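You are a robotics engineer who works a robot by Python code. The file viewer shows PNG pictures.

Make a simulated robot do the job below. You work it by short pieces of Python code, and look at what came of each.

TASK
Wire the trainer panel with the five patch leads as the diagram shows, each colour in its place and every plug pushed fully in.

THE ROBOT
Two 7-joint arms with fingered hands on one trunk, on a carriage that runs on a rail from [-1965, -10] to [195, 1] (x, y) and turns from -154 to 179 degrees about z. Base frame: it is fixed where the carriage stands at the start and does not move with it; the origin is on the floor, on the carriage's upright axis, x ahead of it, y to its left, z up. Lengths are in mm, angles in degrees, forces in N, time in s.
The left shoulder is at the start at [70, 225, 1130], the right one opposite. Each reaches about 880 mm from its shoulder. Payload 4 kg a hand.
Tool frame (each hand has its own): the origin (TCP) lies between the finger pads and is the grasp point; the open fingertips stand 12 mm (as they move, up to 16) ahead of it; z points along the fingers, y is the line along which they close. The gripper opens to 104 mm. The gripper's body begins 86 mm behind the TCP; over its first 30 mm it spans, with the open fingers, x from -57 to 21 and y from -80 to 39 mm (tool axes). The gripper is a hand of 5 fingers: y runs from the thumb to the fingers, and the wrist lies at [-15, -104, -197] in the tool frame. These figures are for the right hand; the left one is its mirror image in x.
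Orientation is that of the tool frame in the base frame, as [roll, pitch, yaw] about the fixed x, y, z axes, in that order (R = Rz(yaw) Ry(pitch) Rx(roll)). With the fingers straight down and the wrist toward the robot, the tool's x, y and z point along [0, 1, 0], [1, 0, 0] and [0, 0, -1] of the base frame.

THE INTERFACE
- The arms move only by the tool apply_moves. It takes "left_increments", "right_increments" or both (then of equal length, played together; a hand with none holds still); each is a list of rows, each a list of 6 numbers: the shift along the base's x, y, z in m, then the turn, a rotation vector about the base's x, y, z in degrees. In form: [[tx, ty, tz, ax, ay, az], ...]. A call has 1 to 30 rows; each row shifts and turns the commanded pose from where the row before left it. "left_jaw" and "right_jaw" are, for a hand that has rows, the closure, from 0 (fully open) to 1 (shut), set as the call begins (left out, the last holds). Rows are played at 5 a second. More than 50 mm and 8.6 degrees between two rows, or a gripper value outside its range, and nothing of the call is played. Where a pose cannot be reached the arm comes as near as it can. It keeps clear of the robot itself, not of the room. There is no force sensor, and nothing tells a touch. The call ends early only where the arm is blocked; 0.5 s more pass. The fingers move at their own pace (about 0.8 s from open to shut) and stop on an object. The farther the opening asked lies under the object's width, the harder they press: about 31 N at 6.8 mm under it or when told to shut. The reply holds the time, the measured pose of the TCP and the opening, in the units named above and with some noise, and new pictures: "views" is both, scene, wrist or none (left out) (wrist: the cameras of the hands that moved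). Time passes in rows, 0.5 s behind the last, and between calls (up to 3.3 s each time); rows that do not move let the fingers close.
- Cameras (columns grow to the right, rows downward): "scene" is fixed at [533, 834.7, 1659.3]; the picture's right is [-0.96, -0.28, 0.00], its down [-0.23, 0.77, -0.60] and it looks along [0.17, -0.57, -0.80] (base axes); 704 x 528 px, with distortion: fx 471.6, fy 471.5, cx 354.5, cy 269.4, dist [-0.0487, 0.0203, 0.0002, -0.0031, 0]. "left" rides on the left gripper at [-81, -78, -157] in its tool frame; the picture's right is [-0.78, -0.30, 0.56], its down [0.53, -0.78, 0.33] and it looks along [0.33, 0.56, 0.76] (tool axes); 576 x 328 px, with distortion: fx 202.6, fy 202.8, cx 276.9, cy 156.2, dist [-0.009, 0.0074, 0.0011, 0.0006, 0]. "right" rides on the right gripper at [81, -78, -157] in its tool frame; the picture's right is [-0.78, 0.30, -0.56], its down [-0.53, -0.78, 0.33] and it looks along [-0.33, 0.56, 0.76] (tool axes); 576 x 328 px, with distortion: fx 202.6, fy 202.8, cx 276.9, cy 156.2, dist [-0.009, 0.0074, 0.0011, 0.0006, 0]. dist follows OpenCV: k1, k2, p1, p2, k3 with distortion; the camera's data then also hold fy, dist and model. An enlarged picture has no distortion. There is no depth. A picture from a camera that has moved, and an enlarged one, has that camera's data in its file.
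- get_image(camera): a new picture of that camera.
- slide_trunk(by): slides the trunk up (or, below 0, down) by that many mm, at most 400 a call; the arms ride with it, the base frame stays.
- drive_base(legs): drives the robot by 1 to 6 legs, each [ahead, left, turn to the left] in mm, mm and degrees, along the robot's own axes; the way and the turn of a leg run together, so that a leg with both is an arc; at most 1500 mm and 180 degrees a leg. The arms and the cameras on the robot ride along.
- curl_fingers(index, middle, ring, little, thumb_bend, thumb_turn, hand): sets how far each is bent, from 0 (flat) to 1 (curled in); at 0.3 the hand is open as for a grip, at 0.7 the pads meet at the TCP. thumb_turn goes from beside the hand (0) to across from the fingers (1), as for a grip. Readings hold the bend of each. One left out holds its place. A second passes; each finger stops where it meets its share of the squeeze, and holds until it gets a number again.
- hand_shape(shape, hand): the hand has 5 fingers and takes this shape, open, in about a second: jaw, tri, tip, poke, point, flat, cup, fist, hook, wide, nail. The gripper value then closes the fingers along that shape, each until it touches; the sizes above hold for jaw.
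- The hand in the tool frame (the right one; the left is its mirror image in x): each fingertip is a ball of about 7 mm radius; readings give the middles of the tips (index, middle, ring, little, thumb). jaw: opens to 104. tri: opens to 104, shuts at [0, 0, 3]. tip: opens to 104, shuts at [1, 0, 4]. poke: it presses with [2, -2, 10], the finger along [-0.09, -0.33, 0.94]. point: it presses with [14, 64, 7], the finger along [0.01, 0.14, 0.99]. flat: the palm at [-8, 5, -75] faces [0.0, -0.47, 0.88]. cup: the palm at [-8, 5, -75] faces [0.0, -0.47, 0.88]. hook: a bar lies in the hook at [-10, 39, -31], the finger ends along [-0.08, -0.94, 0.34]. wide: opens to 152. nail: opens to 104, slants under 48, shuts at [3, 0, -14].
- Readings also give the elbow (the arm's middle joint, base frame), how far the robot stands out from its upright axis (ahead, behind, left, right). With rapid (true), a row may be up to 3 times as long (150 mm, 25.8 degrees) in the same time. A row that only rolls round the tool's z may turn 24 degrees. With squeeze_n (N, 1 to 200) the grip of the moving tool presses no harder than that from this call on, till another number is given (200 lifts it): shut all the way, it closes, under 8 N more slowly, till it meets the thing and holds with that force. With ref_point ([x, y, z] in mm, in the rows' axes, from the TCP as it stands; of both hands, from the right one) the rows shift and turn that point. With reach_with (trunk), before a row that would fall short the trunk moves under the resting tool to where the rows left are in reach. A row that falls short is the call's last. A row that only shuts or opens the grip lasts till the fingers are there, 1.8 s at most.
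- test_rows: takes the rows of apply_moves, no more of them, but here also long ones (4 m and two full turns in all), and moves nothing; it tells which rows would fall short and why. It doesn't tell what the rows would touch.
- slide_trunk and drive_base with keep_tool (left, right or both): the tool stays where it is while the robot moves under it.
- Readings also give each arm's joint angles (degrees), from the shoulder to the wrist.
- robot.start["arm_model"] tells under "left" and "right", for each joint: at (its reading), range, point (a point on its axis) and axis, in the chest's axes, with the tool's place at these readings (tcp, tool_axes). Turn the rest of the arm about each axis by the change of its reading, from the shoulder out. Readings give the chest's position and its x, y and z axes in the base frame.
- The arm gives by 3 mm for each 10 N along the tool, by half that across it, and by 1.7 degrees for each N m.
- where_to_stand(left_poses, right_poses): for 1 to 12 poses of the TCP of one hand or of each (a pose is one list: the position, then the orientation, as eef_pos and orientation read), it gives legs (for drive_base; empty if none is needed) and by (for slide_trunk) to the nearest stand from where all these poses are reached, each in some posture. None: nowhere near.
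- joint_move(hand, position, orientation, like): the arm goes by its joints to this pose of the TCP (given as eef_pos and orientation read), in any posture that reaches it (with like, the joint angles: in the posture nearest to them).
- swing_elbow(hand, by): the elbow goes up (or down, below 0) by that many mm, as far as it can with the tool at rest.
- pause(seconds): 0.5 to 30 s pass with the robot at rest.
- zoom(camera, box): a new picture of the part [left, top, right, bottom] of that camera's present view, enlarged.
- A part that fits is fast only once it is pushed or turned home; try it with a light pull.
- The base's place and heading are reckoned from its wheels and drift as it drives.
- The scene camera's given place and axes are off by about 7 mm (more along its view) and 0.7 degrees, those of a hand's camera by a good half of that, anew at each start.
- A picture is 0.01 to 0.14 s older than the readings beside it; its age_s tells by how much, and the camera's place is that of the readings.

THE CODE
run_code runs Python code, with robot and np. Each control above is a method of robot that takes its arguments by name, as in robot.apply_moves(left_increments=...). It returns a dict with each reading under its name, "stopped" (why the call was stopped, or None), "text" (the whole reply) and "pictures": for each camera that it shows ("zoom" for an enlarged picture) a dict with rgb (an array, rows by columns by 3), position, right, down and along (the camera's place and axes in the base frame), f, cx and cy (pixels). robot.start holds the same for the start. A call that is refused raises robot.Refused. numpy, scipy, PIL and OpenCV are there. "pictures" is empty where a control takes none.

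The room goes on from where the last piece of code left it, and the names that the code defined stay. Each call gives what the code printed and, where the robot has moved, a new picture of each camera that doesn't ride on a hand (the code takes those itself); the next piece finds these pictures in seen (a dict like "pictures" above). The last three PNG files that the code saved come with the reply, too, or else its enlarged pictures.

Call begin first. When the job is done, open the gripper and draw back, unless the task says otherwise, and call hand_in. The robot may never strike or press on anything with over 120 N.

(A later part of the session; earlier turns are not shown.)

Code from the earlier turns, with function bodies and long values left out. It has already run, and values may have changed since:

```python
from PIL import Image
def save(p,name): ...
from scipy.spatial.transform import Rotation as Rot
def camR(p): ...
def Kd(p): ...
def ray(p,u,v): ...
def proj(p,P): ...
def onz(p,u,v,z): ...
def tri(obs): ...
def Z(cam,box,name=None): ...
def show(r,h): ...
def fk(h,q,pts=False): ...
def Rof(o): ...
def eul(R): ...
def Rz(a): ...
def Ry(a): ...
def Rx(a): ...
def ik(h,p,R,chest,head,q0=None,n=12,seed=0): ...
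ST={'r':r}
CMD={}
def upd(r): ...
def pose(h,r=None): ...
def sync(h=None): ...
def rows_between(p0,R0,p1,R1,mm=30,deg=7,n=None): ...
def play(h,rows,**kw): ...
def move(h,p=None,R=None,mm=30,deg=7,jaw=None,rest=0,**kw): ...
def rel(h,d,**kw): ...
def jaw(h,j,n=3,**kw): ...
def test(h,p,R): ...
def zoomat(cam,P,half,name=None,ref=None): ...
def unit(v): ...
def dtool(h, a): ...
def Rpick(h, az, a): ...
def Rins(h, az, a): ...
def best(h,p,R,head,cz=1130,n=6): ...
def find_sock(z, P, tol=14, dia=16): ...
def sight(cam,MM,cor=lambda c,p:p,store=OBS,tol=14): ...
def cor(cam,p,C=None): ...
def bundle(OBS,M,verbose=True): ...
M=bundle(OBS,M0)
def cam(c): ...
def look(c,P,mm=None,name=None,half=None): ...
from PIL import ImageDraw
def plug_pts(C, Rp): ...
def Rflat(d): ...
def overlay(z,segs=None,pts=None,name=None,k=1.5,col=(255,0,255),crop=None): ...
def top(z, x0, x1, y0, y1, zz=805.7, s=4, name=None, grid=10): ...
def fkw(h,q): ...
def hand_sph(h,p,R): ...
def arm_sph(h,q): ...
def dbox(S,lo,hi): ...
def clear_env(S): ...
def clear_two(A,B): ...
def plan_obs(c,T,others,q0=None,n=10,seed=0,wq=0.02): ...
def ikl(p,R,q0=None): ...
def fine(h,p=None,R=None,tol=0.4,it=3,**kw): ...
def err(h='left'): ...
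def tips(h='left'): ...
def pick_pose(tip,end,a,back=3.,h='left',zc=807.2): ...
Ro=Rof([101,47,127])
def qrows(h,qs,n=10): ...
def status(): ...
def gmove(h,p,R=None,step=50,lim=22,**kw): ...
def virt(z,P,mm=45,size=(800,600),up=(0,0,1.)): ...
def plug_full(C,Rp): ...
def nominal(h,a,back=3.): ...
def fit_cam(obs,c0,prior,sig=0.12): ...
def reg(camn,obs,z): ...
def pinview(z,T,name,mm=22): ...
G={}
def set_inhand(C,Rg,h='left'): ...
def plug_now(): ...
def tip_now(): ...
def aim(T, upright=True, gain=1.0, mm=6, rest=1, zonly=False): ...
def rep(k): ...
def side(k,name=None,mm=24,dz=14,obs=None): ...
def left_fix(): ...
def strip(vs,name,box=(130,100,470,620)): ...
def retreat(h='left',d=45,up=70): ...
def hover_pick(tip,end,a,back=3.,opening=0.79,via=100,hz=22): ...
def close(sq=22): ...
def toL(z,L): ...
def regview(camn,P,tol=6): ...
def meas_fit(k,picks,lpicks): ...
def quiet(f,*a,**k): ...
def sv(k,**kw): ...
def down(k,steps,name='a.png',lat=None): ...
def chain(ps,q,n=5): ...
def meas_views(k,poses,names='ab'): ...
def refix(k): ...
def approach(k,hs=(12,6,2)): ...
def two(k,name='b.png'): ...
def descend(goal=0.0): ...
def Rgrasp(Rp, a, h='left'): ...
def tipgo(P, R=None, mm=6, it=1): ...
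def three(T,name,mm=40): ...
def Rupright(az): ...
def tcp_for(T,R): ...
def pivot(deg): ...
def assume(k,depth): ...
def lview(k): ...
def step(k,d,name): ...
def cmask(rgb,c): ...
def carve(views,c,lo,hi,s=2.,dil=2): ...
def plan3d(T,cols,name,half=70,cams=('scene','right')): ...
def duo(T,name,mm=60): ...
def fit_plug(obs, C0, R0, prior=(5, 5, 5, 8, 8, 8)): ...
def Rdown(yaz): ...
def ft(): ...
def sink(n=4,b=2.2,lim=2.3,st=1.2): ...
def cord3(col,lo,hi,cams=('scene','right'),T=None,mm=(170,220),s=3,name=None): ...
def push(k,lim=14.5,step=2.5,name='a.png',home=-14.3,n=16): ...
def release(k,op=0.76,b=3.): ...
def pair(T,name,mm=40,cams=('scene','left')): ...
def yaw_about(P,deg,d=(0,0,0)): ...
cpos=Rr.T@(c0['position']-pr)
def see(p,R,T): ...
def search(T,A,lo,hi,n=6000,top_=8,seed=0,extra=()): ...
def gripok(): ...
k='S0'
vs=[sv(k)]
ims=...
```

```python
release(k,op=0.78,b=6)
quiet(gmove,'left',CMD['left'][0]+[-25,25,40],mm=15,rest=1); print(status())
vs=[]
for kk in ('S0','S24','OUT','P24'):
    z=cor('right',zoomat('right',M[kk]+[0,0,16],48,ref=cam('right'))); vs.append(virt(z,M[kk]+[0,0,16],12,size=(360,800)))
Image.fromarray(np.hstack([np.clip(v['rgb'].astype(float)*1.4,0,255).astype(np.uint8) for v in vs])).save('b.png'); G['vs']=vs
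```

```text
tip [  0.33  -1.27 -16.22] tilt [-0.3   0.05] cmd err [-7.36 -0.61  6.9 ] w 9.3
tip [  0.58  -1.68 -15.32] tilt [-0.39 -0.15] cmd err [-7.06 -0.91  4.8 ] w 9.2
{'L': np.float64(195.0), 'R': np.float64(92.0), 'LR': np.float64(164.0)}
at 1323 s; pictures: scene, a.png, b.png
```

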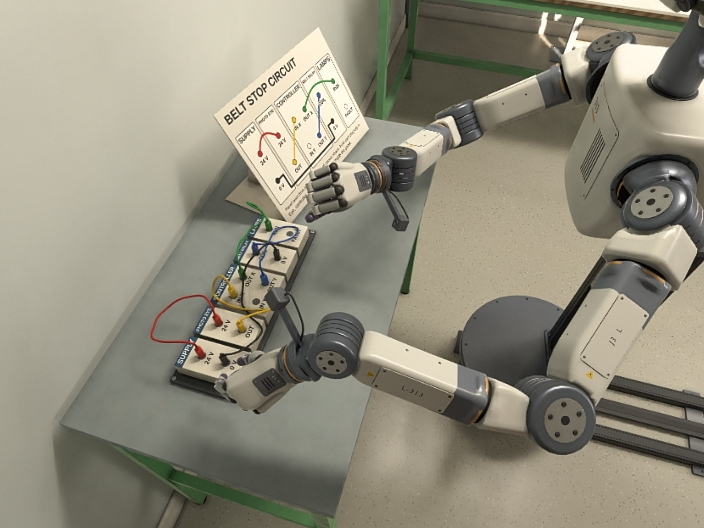

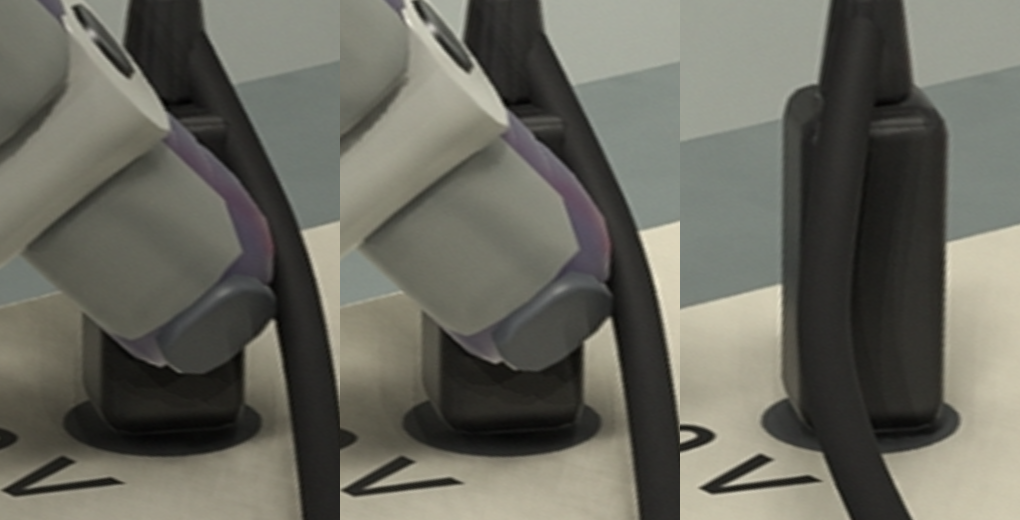

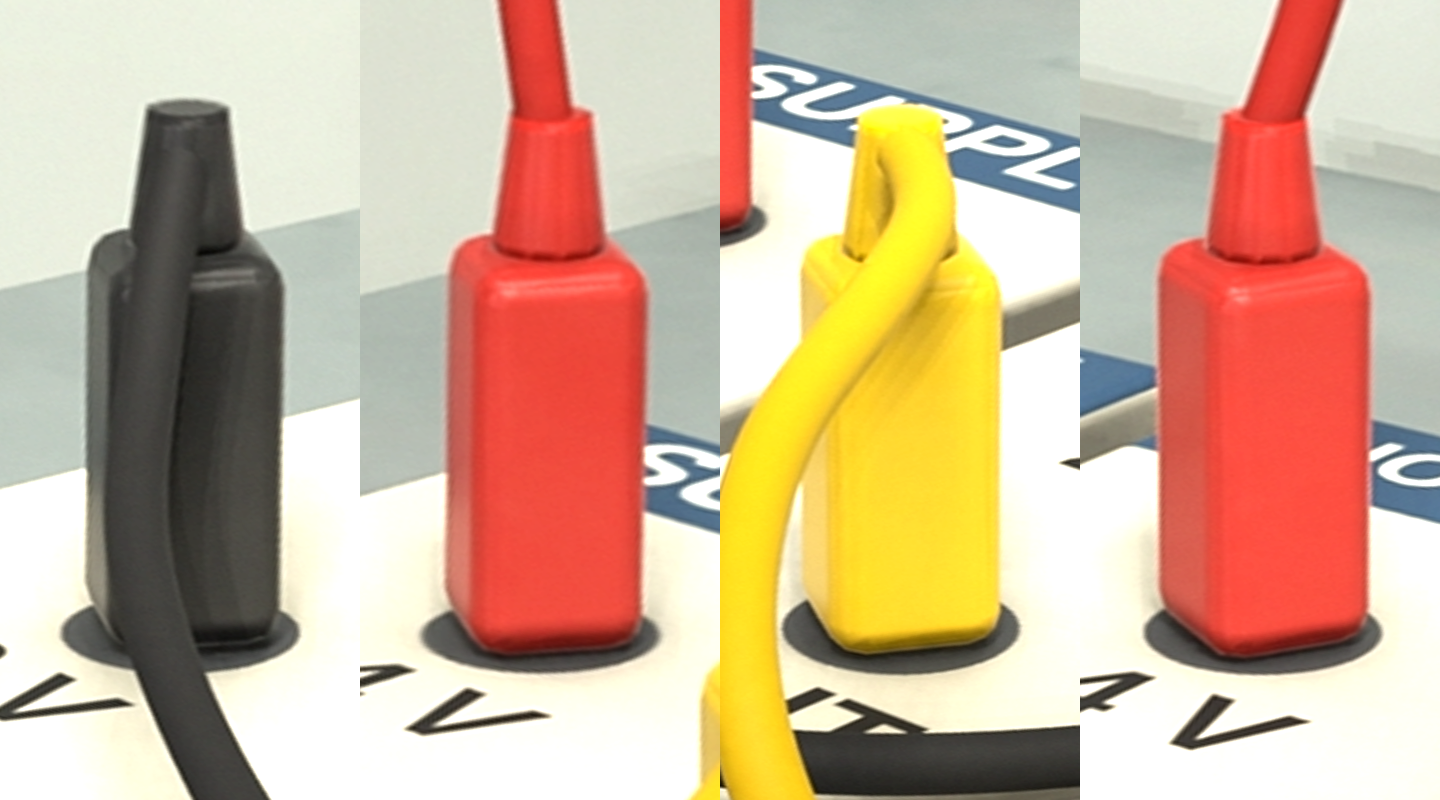

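```python
quiet(gmove,'left',[720,640,1040],Rins('left',-50,20),mm=25); quiet(gmove,'left',[640,660,1060],Rins('left',-70,0.01),mm=30,rest=1)
Rl=Rot.from_euler('y',-10,degrees=True).as_matrix()@Ro
def campose(cp,R): return np.array(cp,float)-R@cpos,R
p,R=campose([670,330,866],Rl); print(p,see(p,R,M['S0']),see(p,R,M['P24']),clear_env(hand_sph('right',p,R)).min(1),test('right',p,R)[:40])
quiet(gmove,'right',p+[0,0,50],R,mm=20); quiet(gmove,'right',p,R,mm=12,rest=2); print(status())
def gaps(keys,name,camn='right',mm=11,dz=5,size=(440,440),gain=1.3):
    vs=[virt(cor(camn,zoomat(camn,M[kk]+[0,0,dz],48,ref=cam(camn))),M[kk]+[0,0,dz],mm,size=size) for kk in keys]
    im=Image.fromarray(np.hstack([np.clip(v['rgb'].astype(float)*gain,0,255).astype(np.uint8) for v in vs])); d=ImageDraw.Draw(im)
    for i,kk in enumerate(keys): d.text((i*size[0]+5,5),kk,fill=(255,0,255))
    im.save(name); return vs
gaps(['S0','S24','OUT','P24'],'a.png',size=(380,380)); save(cam('right'),'b.png')
```

```text
[799.58 405.66 986.58] (np.float64(88.45548290755244), np.float64(183.83627246183255), np.float64(212.82896922429526)) (np.float64(91.64802950196793), np.float64(273.5931871654594), np.float64(198.52140610871785)) [ 43.29 126.52 225.   315.44] every row is in reach
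right fingertips a
{'L': np.float64(386.0), 'R': np.float64(45.0), 'LR': np.float64(239.0)}
at 1333 s; pictures: scene, a.png, b.png
```

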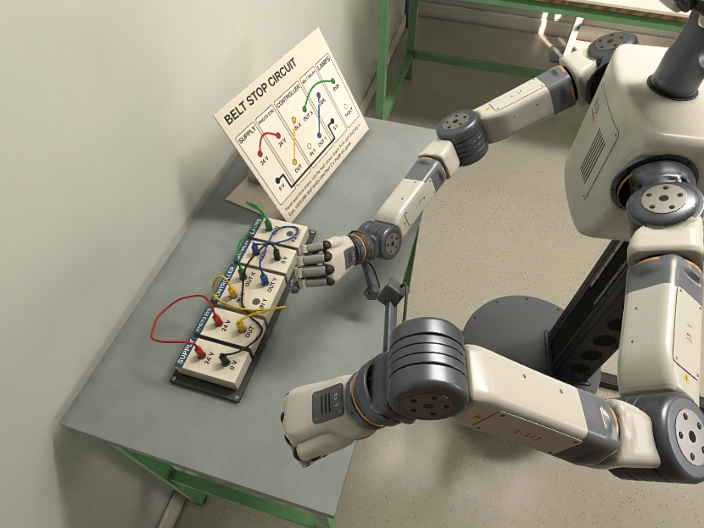

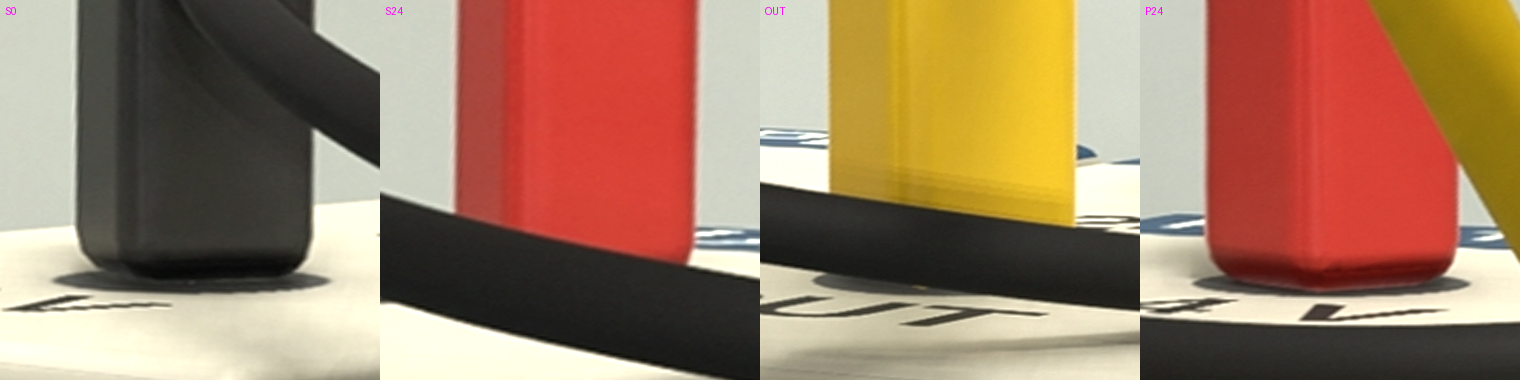

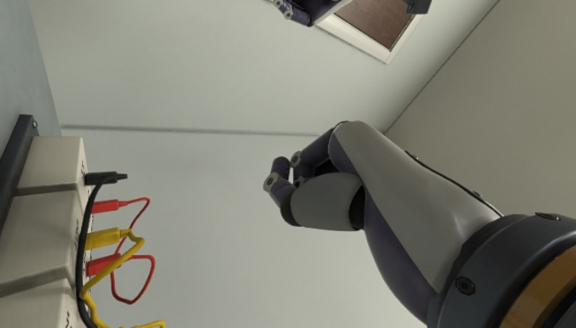

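```python
quiet(gmove,'right',p+[0,0,40],R,mm=15)
p2,R2=campose([560,215,880],Rl); print(test('right',p2,R2)[:40]); quiet(gmove,'right',p2,R2,mm=20,rest=1)
r=upd(robot.hand_shape(shape='poke',hand='left')); print(np.array(r['left_fingertips']),r['left_width'])
u=unit(np.array([0.09,-0.33,0.94])); 
def Rpoke(yaz):
    y=unit(np.array([0,1.,0])-u*u[1]); T=np.array([np.cross(y,u),y,u]).T; return Rdown(yaz)@T.T
B=arm_sph('right',np.array(ST['r']['right_joint angles']))
for yaz in (20,35,50):
    Rk=Rpoke(yaz); pk=M['S0']+[0,0,36]-Rk@np.array([-2,-2,10.]); q=ikl(pk,Rk); print(yaz,q,None if q is None else clear_two(arm_sph('left',q),B).min().round())
```

```text
every row is in reach
right fingertips a
[[ -0.3   4.9   4.2]
 [  9.   -3.9 -45.1]
 [ 24.9  -7.  -48.9]
 [ 40.   -7.7 -54.9]
 [-11.2   0.8 -38.2]] 0.2
20 [ 56.  48. -45.  69.  42. -44.  31.] 123.0
35 [ 57.  46. -50.  72.  24. -54.  55.] 108.0
50 [ 61.  41. -54.  70.  15. -67.  71.] 77.0
at 1340 s; pictures: scene
```

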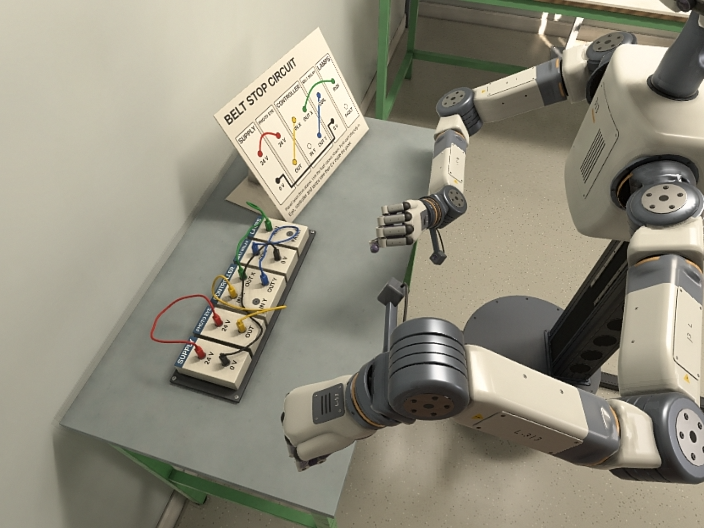

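```python
status()
print(M)
```

```text
{'S24': array([932.24, 529.49, 842.36]), 'S0': array([882.24, 529.3 , 842.35]), 'P24': array([932.72, 456.45, 842.37]), 'OUT': array([882.72, 456.17, 842.29]), 'INX': array([933.14, 388.35, 842.39]), 'INY': array([883.07, 388.06, 842.3 ]), 'OUTX': array([933.36, 340.18, 842.45]), 'OUTY': array([883.32, 339.95, 842.41]), 'COIL': array([933.91, 272.2 , 842.32]), 'R0V': array([883.87, 271.86, 842.28]), 'RUN': array([934.5, 198.9, 842.3]), 'FAULT': array([884.44, 198.53, 842.27])}
at 1340 s; pictures: none, as the robot has not moved
```

```python
print(status(), CMD['left'][0], CMD['right'][0], u)
print(ST['r']['left_fingertips'])
S0=M['S0']
tipT=np.array(ST['r']['left_fingertips'][0])
for yaz in (35,45,55):
    R=Rpoke(yaz); p=np.array([S0[0],S0[1],878.8+7+40])-R@tipT
    print(yaz,p.round(1),R.round(2),test('left',p,R)[:120])
look('scene',[905,400,860],mm=250,name='a.png')
gaps(['S0','S24','OUT'],'b.png')
```

```text
{'L': np.float64(386.0), 'R': np.float64(66.0), 'LR': np.float64(285.0)} [ 640.  660. 1060.] [ 689.58  290.66 1000.58] [ 0.09 -0.33  0.94]
[[-0.3, 4.9, 4.2], [9.0, -3.9, -45.1], [24.9, -7.0, -48.9], [40.0, -7.7, -54.9], [-11.2, 0.8, -38.2]]
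35 [876.9 526.4 928.1] [[-0.55  0.77  0.32]
 [ 0.83  0.54  0.11]
 [-0.09  0.33 -0.94]] every row is in reach
left fingertips at the last pose, as now bent (base frame): [[877.0, 527.0, 931.0], [849.0, 525.0,
45 [877.5 525.6 928.1] [[-0.68  0.67  0.3 ]
 [ 0.73  0.67  0.16]
 [-0.09  0.33 -0.94]] every row is in reach
left fingertips at the last pose, as now bent (base frame): [[877.0, 528.0, 931.0], [850.0, 521.0,
55 [878.2 524.8 928.1] [[-0.8   0.54  0.27]
 [ 0.6   0.77  0.21]
 [-0.09  0.33 -0.94]] every row is in reach
left fingertips at the last pose, as now bent (base frame): [[877.0, 528.0, 931.0], [851.0, 516.0,
at 1340 s; pictures: scene, a.png, b.png
```

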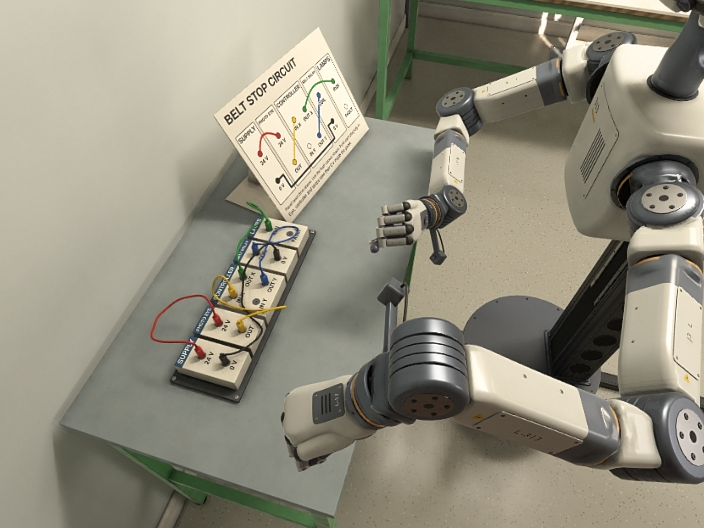

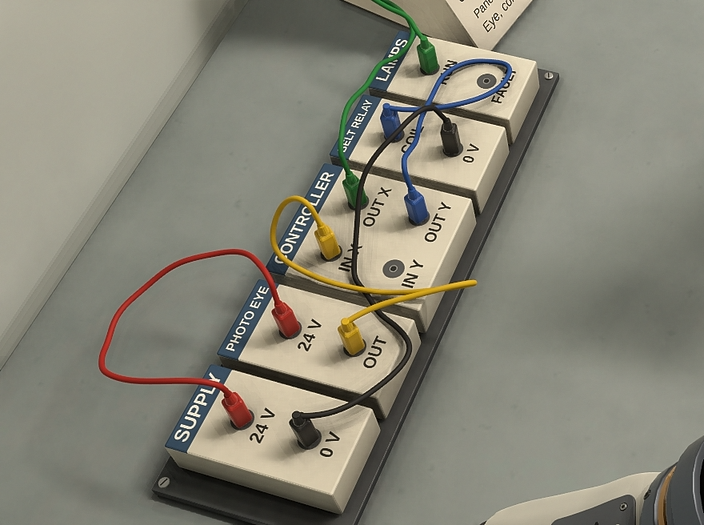

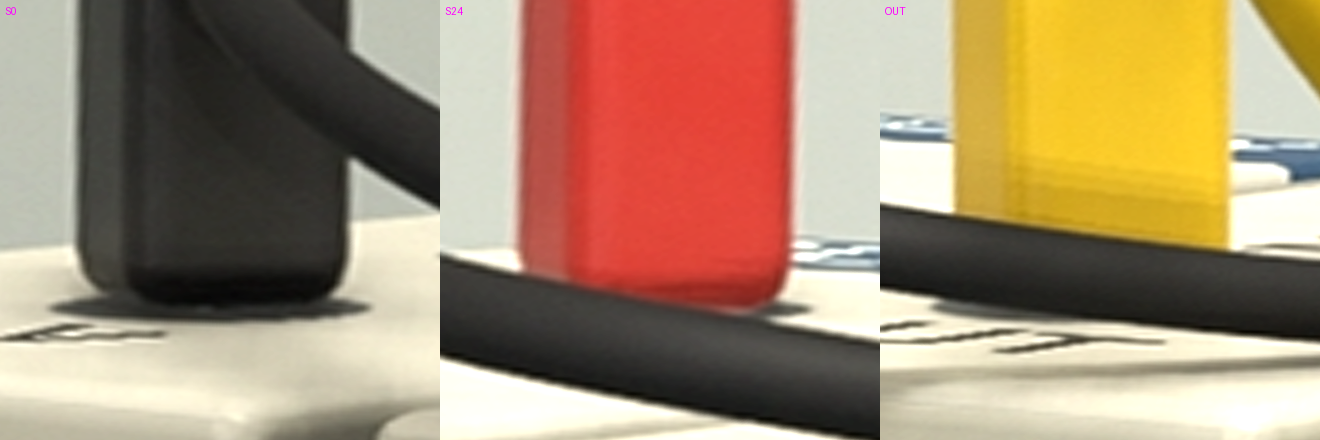

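```python
Rp=Rpoke(45)
def pp(dz,dx=0,dy=0): return np.array([S0[0]+dx,S0[1]+dy,878.8+7+dz])-Rp@tipT
gmove('left',pp(130)+[-90,70,0],Rp)
print(status(),err())
gmove('left',pp(60),Rp)
gmove('left',pp(25),Rp,mm=15,rest=2)
print(status(),err(),tips())
duo([S0[0],S0[1],890],'a.png',mm=45)
```

```text
off target left [-6.48 -0.79  6.17] 0.2 | clock: 1340.6
  off target left [-6.15 -1.28  5.55] 0.4 | clock: 1341.5
  off target left [-6.53 -1.07  6.02] 0.5 | clock: 1342.4
  off target left [-6.5  -2.16  5.5 ] 0.4 | clock: 1343.7
{'L': np.float64(277.0), 'R': np.float64(66.0), 'LR': np.float64(178.0)} (array([-6.5 , -2.16,  5.5 ]), array([0.02, 0.36, 0.09]))
  off target left [-6.9  -1.12  6.13] 0.4 | clock: 1345.4
  off target left [-5.3  -3.29  5.66] 0.4 | clock: 1346.3
  off target left [-6.5  -1.36  5.4 ] 0.4 | clock: 1347.2
  off target left [-7.5  -0.76  4.7 ] 0.4 | clock: 1348.4
{'L': np.float64(176.0), 'R': np.float64(66.0), 'LR': np.float64(85.0)} (array([-7.5 , -0.76,  4.7 ]), array([-0.12,  0.36,  0.18])) [[873.08 522.78 914.69]
 [859.57 512.19 955.78]]
at 1348 s; pictures: scene, a.png
```

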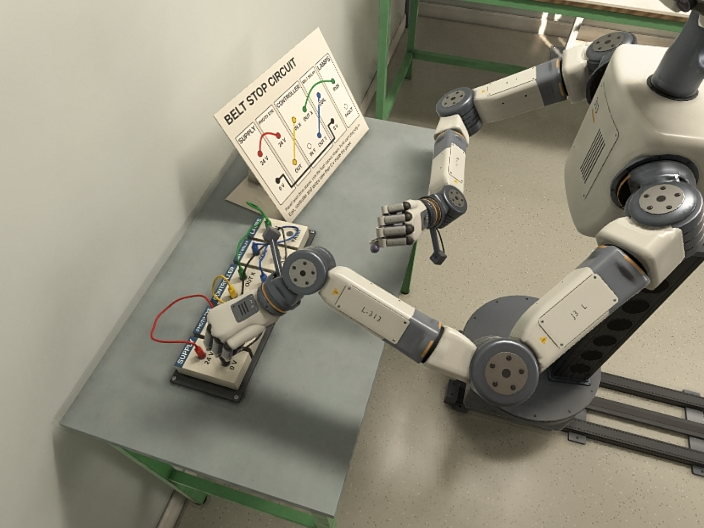

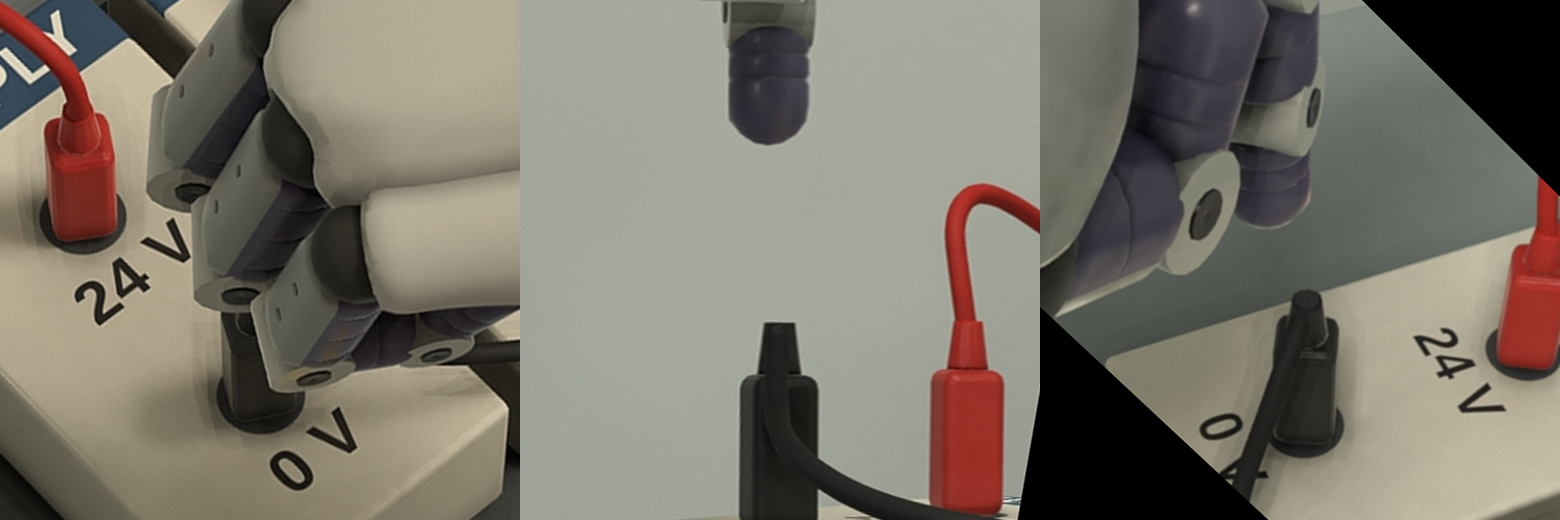

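```python
vs=duo([S0[0],S0[1],890],'a.png',mm=45)
def ray_(v,x,y):
    d=np.array(v['along'])+np.array(v['right'])*(x-v['cx'])/v['f']+np.array(v['down'])*(y-v['cy'])/v['f']; return np.array(v['position']),d/np.linalg.norm(d)
def inter(rs):
    A=sum(np.eye(3)-np.outer(d,d) for p,d in rs); b=sum((np.eye(3)-np.outer(d,d))@p for p,d in rs); X=np.linalg.solve(A,b)
    return X,[np.linalg.norm(np.cross(X-p,d)).round(1) for p,d in rs]
F=inter([ray_(vs[1],768-520,105),ray_(vs[2],1274-1040,193)])
T=inter([ray_(vs[1],779-520,323),ray_(vs[2],1306-1040,298)])
print(F,T,F[0]-T[0], vs[1]['along'],vs[2]['along'],tips()[0])
```

```text
(array([873.79, 522.16, 915.55]), [np.float64(1.3), np.float64(1.3)]) (array([883.54, 530.4 , 878.97]), [np.float64(0.3), np.float64(0.3)]) [-9.76 -8.23 36.58] [0.71 0.7  0.01] [ 0.27  0.65 -0.71] [873.08 522.78 914.69]
at 1348 s; pictures: a.png
```

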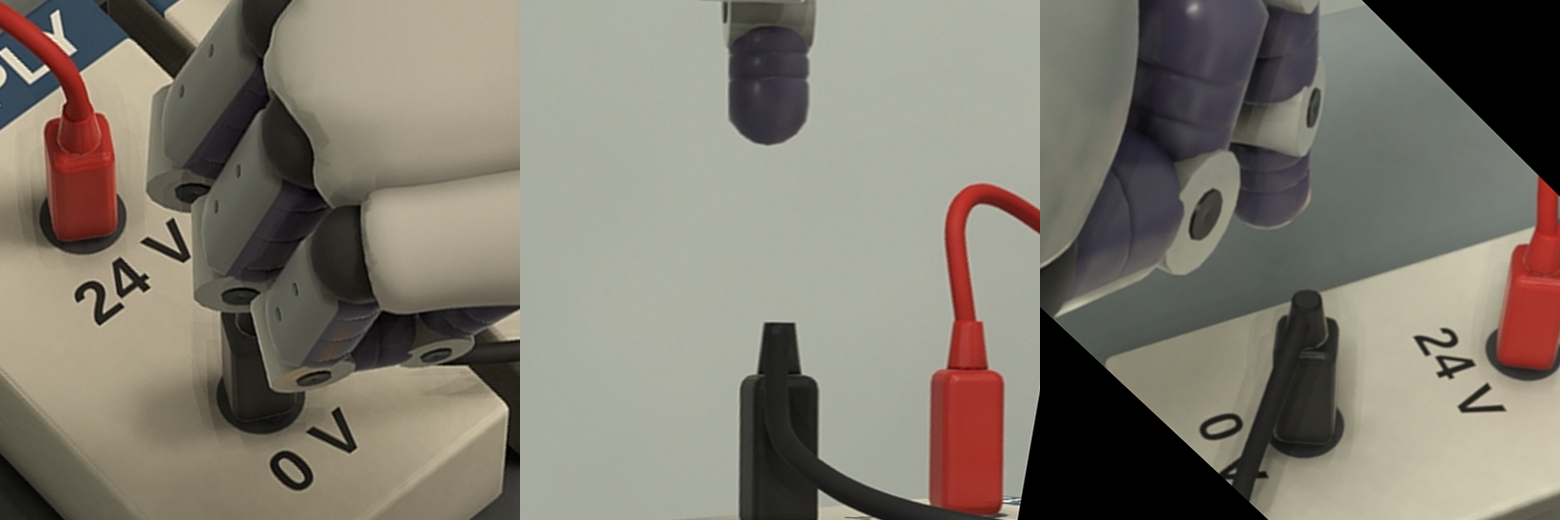

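```python
p=CMD['left'][0]+np.array([9.2,7.2,-10]); quiet(move,'left',p,None,8,7,None,2)
print(tips()[0],err())
p=CMD['left'][0]+np.array([0,0,-14]); quiet(move,'left',p,None,4,7,None,2)
print(tips()[0],err(),status())
vs=duo([S0[0],S0[1],880],'a.png',mm=25)
```

```text
[884.78 528.19 904.19] (array([-5.  , -2.56,  4.2 ]), array([0.02, 0.36, 0.09]))
[884.38 529.29 891.49] (array([-5.4 , -1.46,  5.5 ]), array([0.02, 0.36, 0.09])) {'L': np.float64(153.0), 'R': np.float64(66.0), 'LR': np.float64(88.0)}
at 1351 s; pictures: scene, a.png
```

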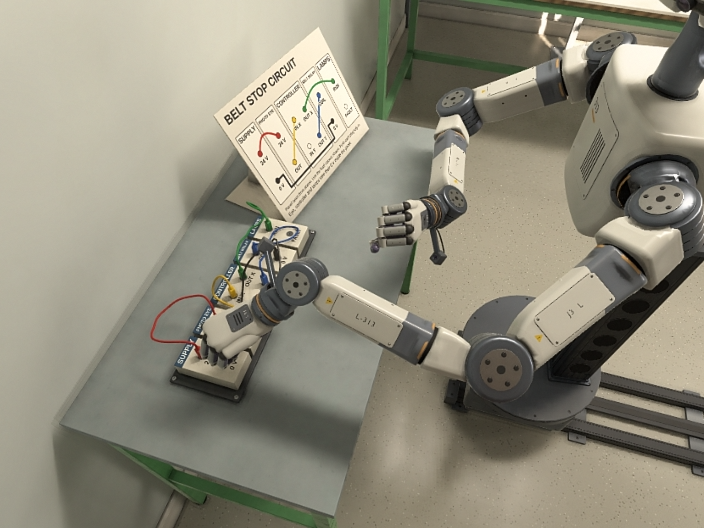

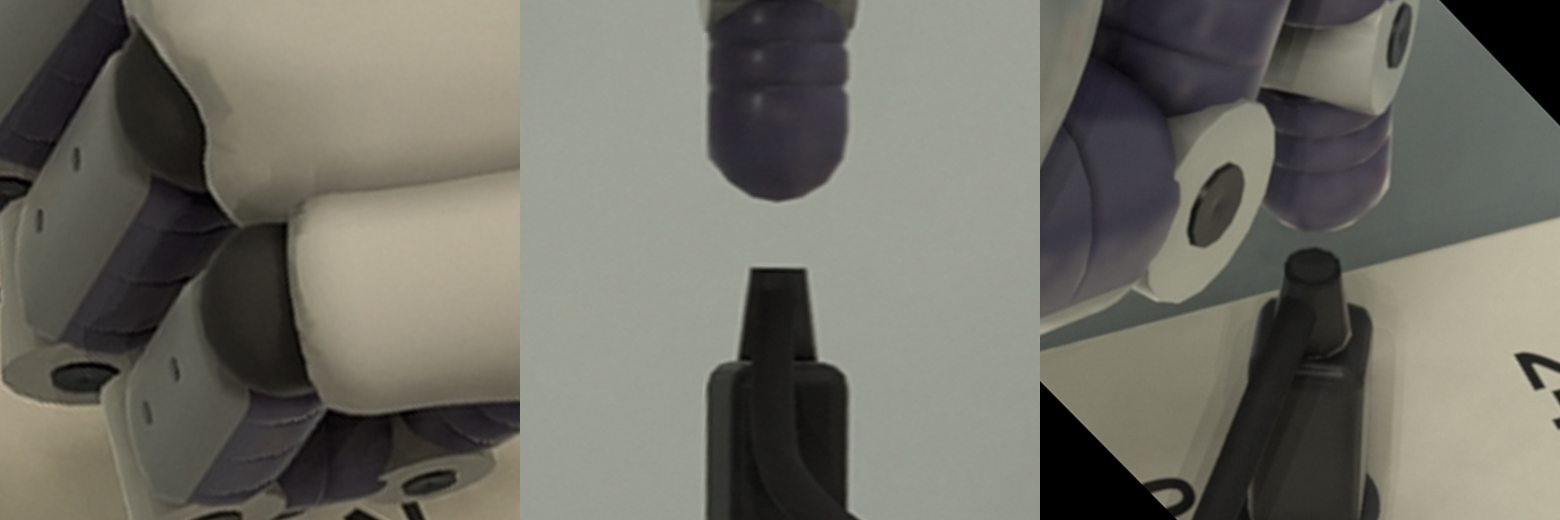

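```python
F=inter([ray_(vs[1],778-520,131),ray_(vs[2],1327-1040,168)])
T=inter([ray_(vs[1],778-520,269),ray_(vs[2],1312-1040,266)])
print(F,T,F[0]-T[0])
cr=cam('right')
def edge(): 
    P=np.array([S0[0],S0[1],864.]); return virt(cor('right',zoomat('right',P,48,ref=cr)),P,26,size=(520,620))['rgb']
ims=[edge()]
d=-(F[0]-T[0]); d[2]=0; d=np.clip(d,-1.5,1.5)
quiet(move,'left',CMD['left'][0]+d*0.6+[0,0,-5],None,2,7,None,2); print(tips()[0],err()[0])
for i in range(3):
    quiet(move,'left',CMD['left'][0]+[0,0,-2.5],None,2,7,None,2); print(tips()[0],err()[0],ST['r']['left_fingertips'][0])
ims.append(edge())
Image.fromarray(np.hstack(ims)).save('b.png')
vs=duo([S0[0],S0[1],880],'a.png',mm=25)
```

```text
(array([884.  , 529.77, 891.93]), [np.float64(1.2), np.float64(1.2)]) (array([883.15, 529.75, 878.9 ]), [np.float64(0.6), np.float64(0.6)]) [ 0.86  0.02 13.03]
[883.38 529.79 886.79] [-5.89 -0.95  5.8 ]
[882.47 530.79 885.21] [-6.89 -1.85  5.3 ] [-2.1, 1.5, 2.5]
[884.08 529.49 884.02] [-5.29 -3.15  6.6 ] [-2.1, 1.5, 2.5]
[883.78 529.1  883.53] [-5.59 -3.55  8.6 ] [-2.1, 1.5, 2.5]
at 1354 s; pictures: scene, b.png, a.png
```

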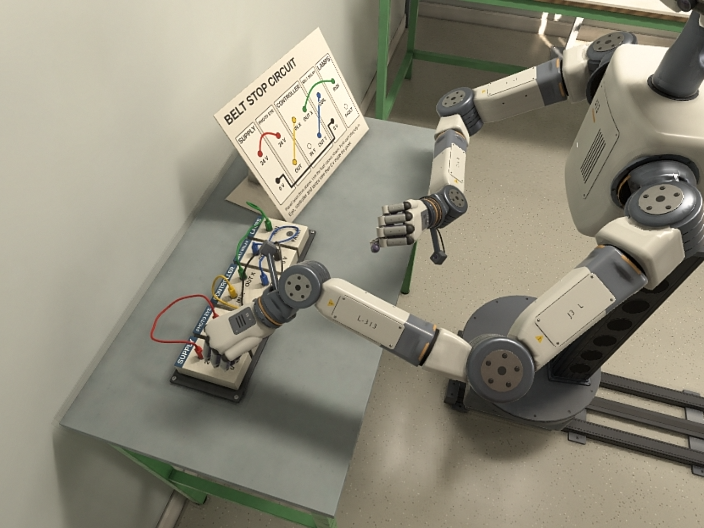

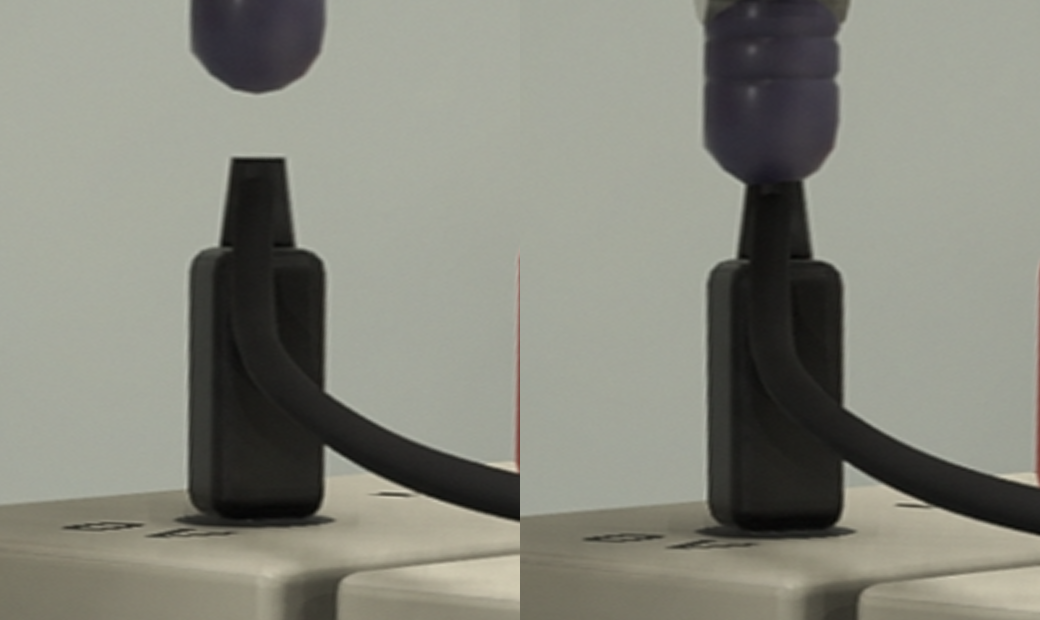

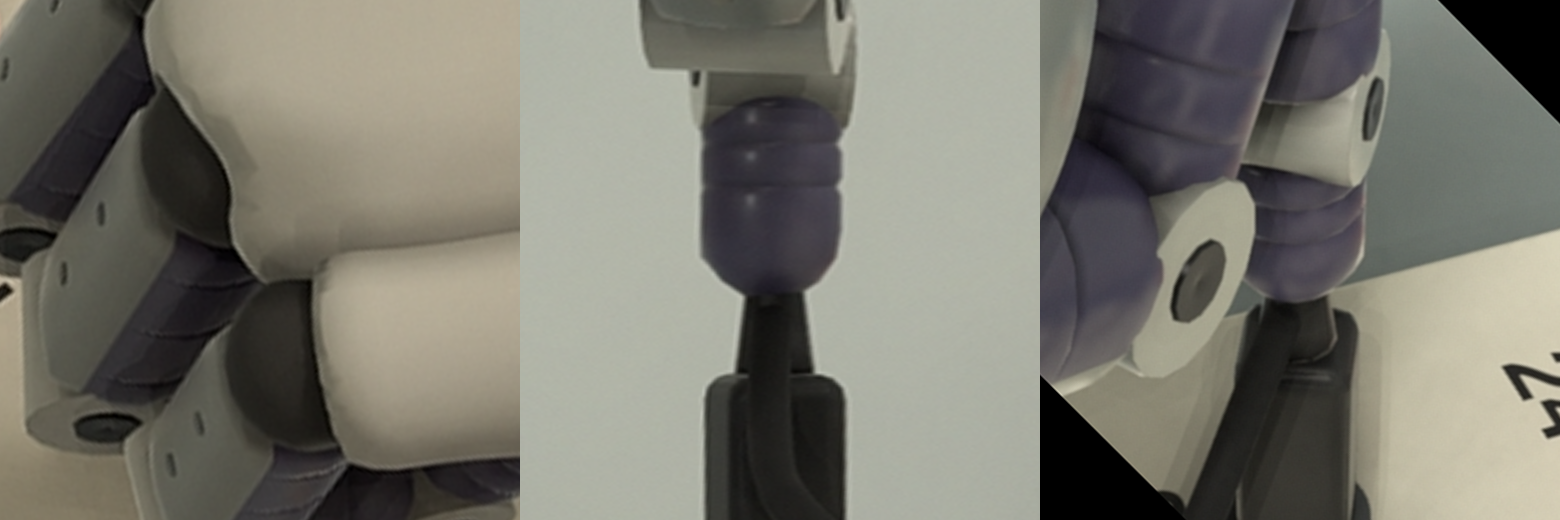

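```python
for i in range(3):
    quiet(move,'left',CMD['left'][0]+[0,0,-2.3],None,2,7,None,2); print(tips()[0],err()[0],ST['r']['left_fingertips'][0])
    if err()[0][2]>15: break
ims.append(edge())
Image.fromarray(np.hstack(ims)).save('b.png')
```

```text
[881.28 529.69 884.03] [-8.09 -2.95 11.4 ] [-2.1, 1.5, 2.5]
[881.71 530.02 882.22] [-6.59 -2.55 13.2 ] [-1.3, 0.3, 3.4]
[881.52 529.93 882.13] [-6.79 -2.65 15.4 ] [-1.3, 0.3, 3.4]
at 1357 s; pictures: scene, b.png
```

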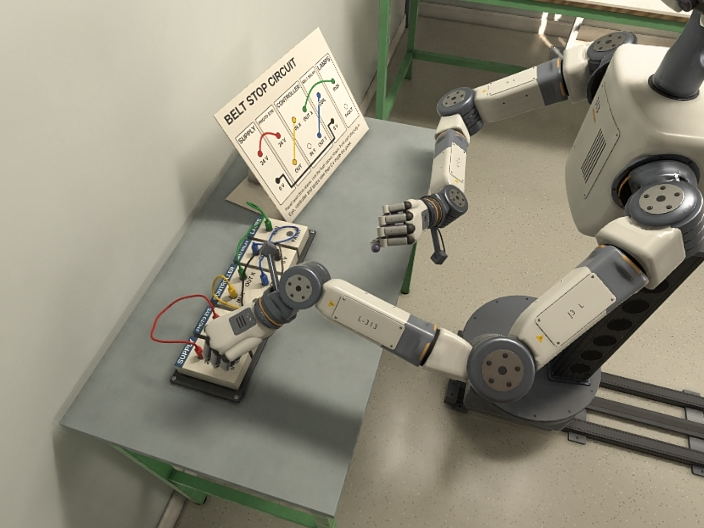

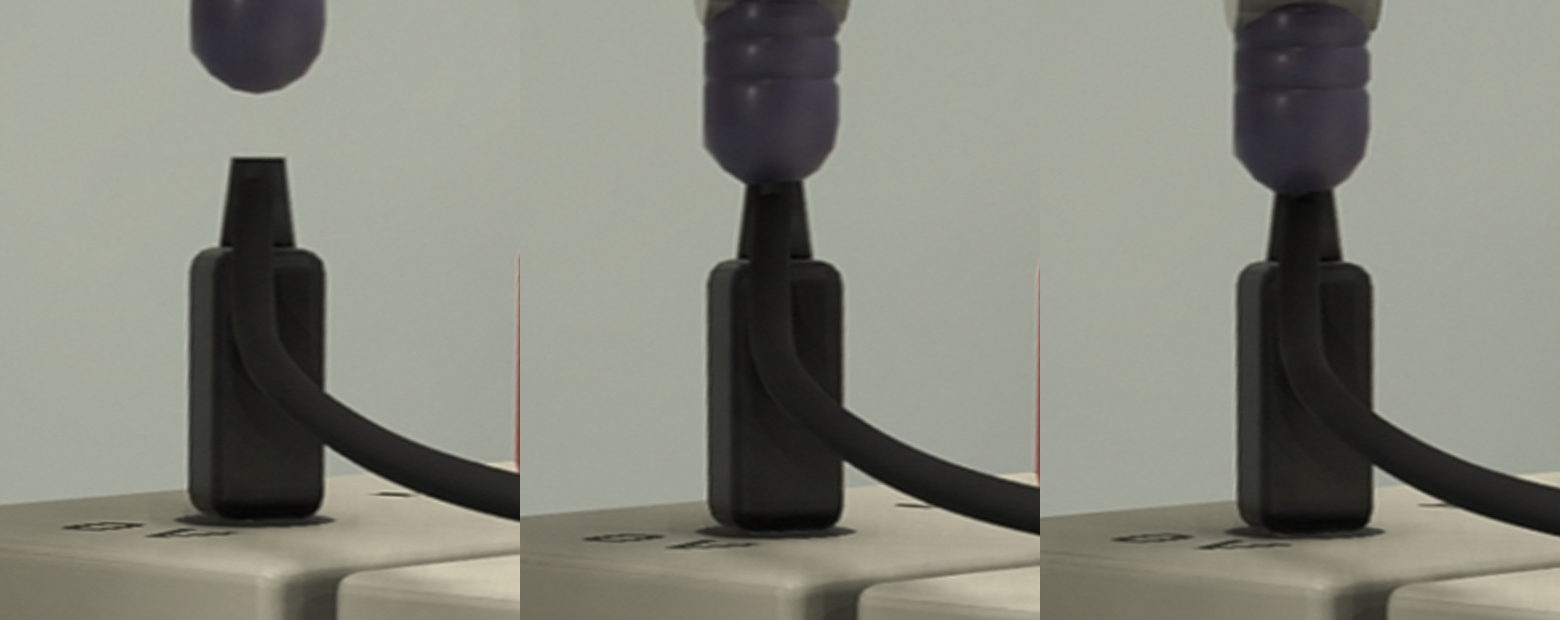

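```python
quiet(move,'left',CMD['left'][0]+[0,0,30],None,5,7,None,2); print(tips()[0],err()[0])
ims.append(edge())
Image.fromarray(np.hstack([ims[0],ims[2],ims[3]])).save('b.png')
```

```text
[882.52 531.66 903.57] [-7.39 -1.05  5.9 ]
at 1359 s; pictures: scene, b.png
```

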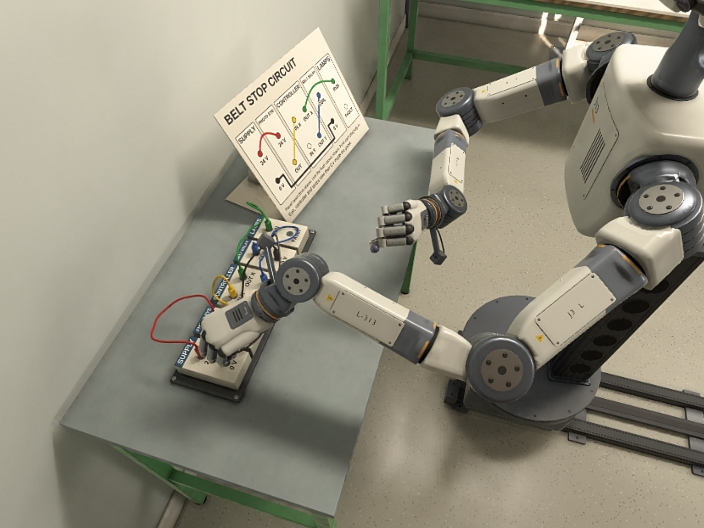

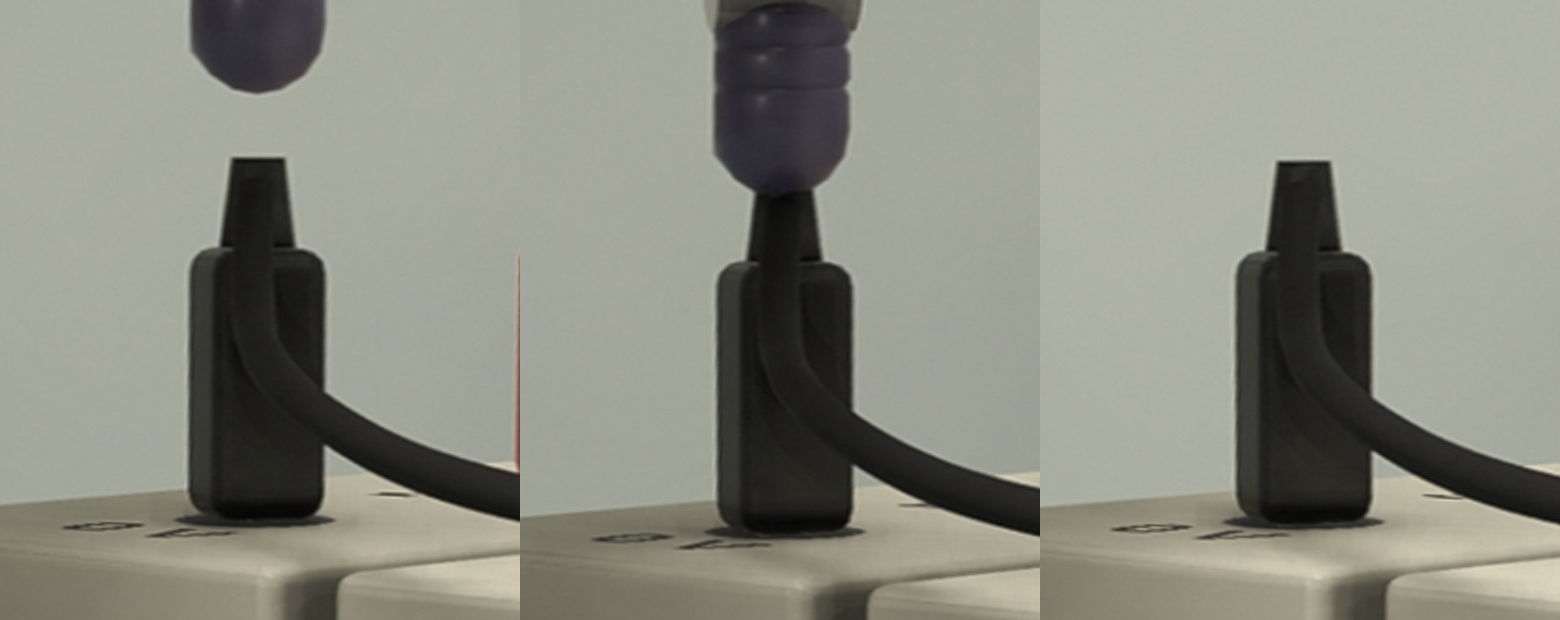

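```python
import io,contextlib
with contextlib.redirect_stdout(io.StringIO()):
    gmove('left',CMD['left'][0]+[-10,10,90])
    gmove('left',[640,660,1060],Rins('left',-70,0.01))
print(status())
with contextlib.redirect_stdout(io.StringIO()):
    p,R=campose([670,330,910],Rl); gmove('right',p,R)
    p,R=campose([670,330,866],Rl); gmove('right',p,R,step=25,rest=2)
print(status(),cam('right')['position'])
gaps(['S0','S24','OUT','P24'],'a.png',size=(380,380))
gaps(['INX','OUTX','OUTY'],'b.png',size=(380,380))
gaps(['COIL','R0V','RUN'],'c.png',size=(380,380))
```

```text
{'L': np.float64(384.0), 'R': np.float64(65.0), 'LR': np.float64(283.0)}
{'L': np.float64(384.0), 'R': np.float64(44.0), 'LR': np.float64(238.0)} [670.9  328.   868.52]
at 1371 s; pictures: scene, a.png, b.png, c.png
```

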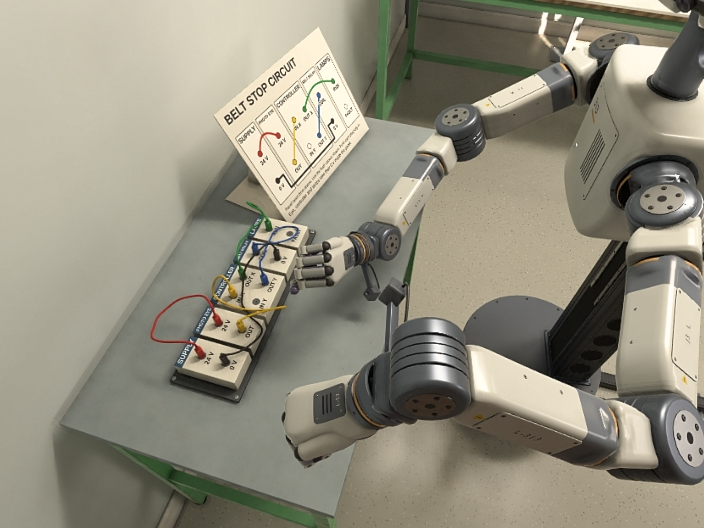

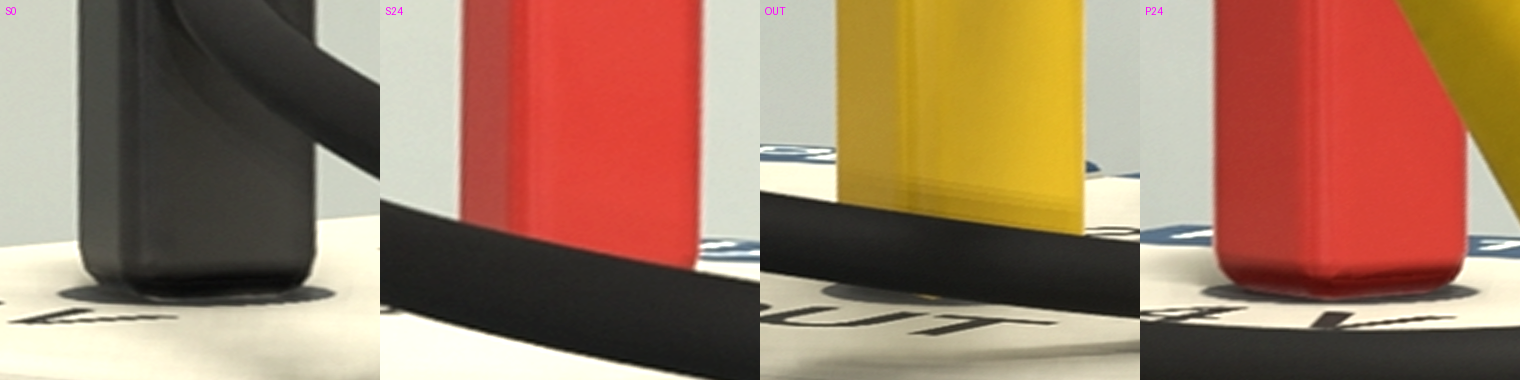

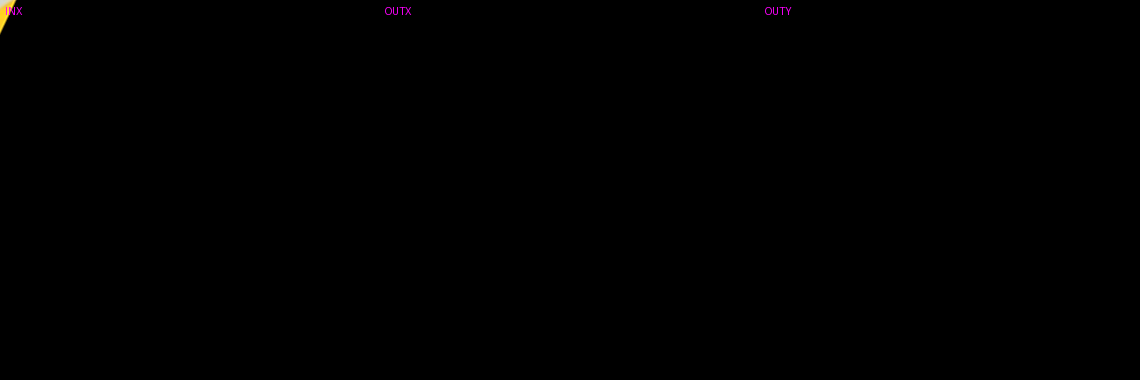

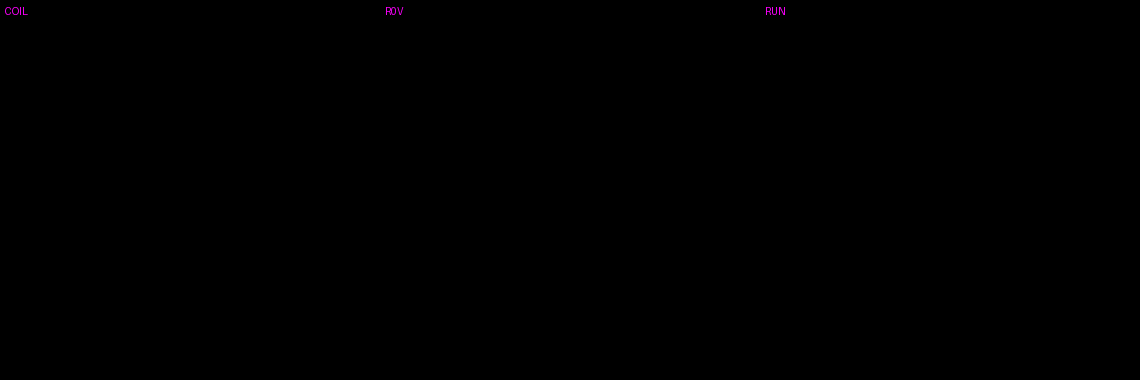

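```python
with contextlib.redirect_stdout(io.StringIO()):
    p,R=campose([660,190,874],Rl); gmove('right',p,R,rest=2)
print(status(),cam('right')['position'])
gaps(['S24','OUT','INX','OUTY'],'a.png',size=(380,380))
with contextlib.redirect_stdout(io.StringIO()):
    p,R=campose([650,90,874],Rl); gmove('right',p,R,rest=2)
print(status(),cam('right')['position'])
gaps(['OUTX','OUTY','COIL','R0V'],'b.png',size=(380,380))
```

```text
{'L': np.float64(384.0), 'R': np.float64(52.0), 'LR': np.float64(333.0)} [660.9  187.6  877.92]
{'L': np.float64(384.0), 'R': np.float64(51.0), 'LR': np.float64(412.0)} [651.01  88.8  877.92]
at 1377 s; pictures: scene, a.png, b.png
```

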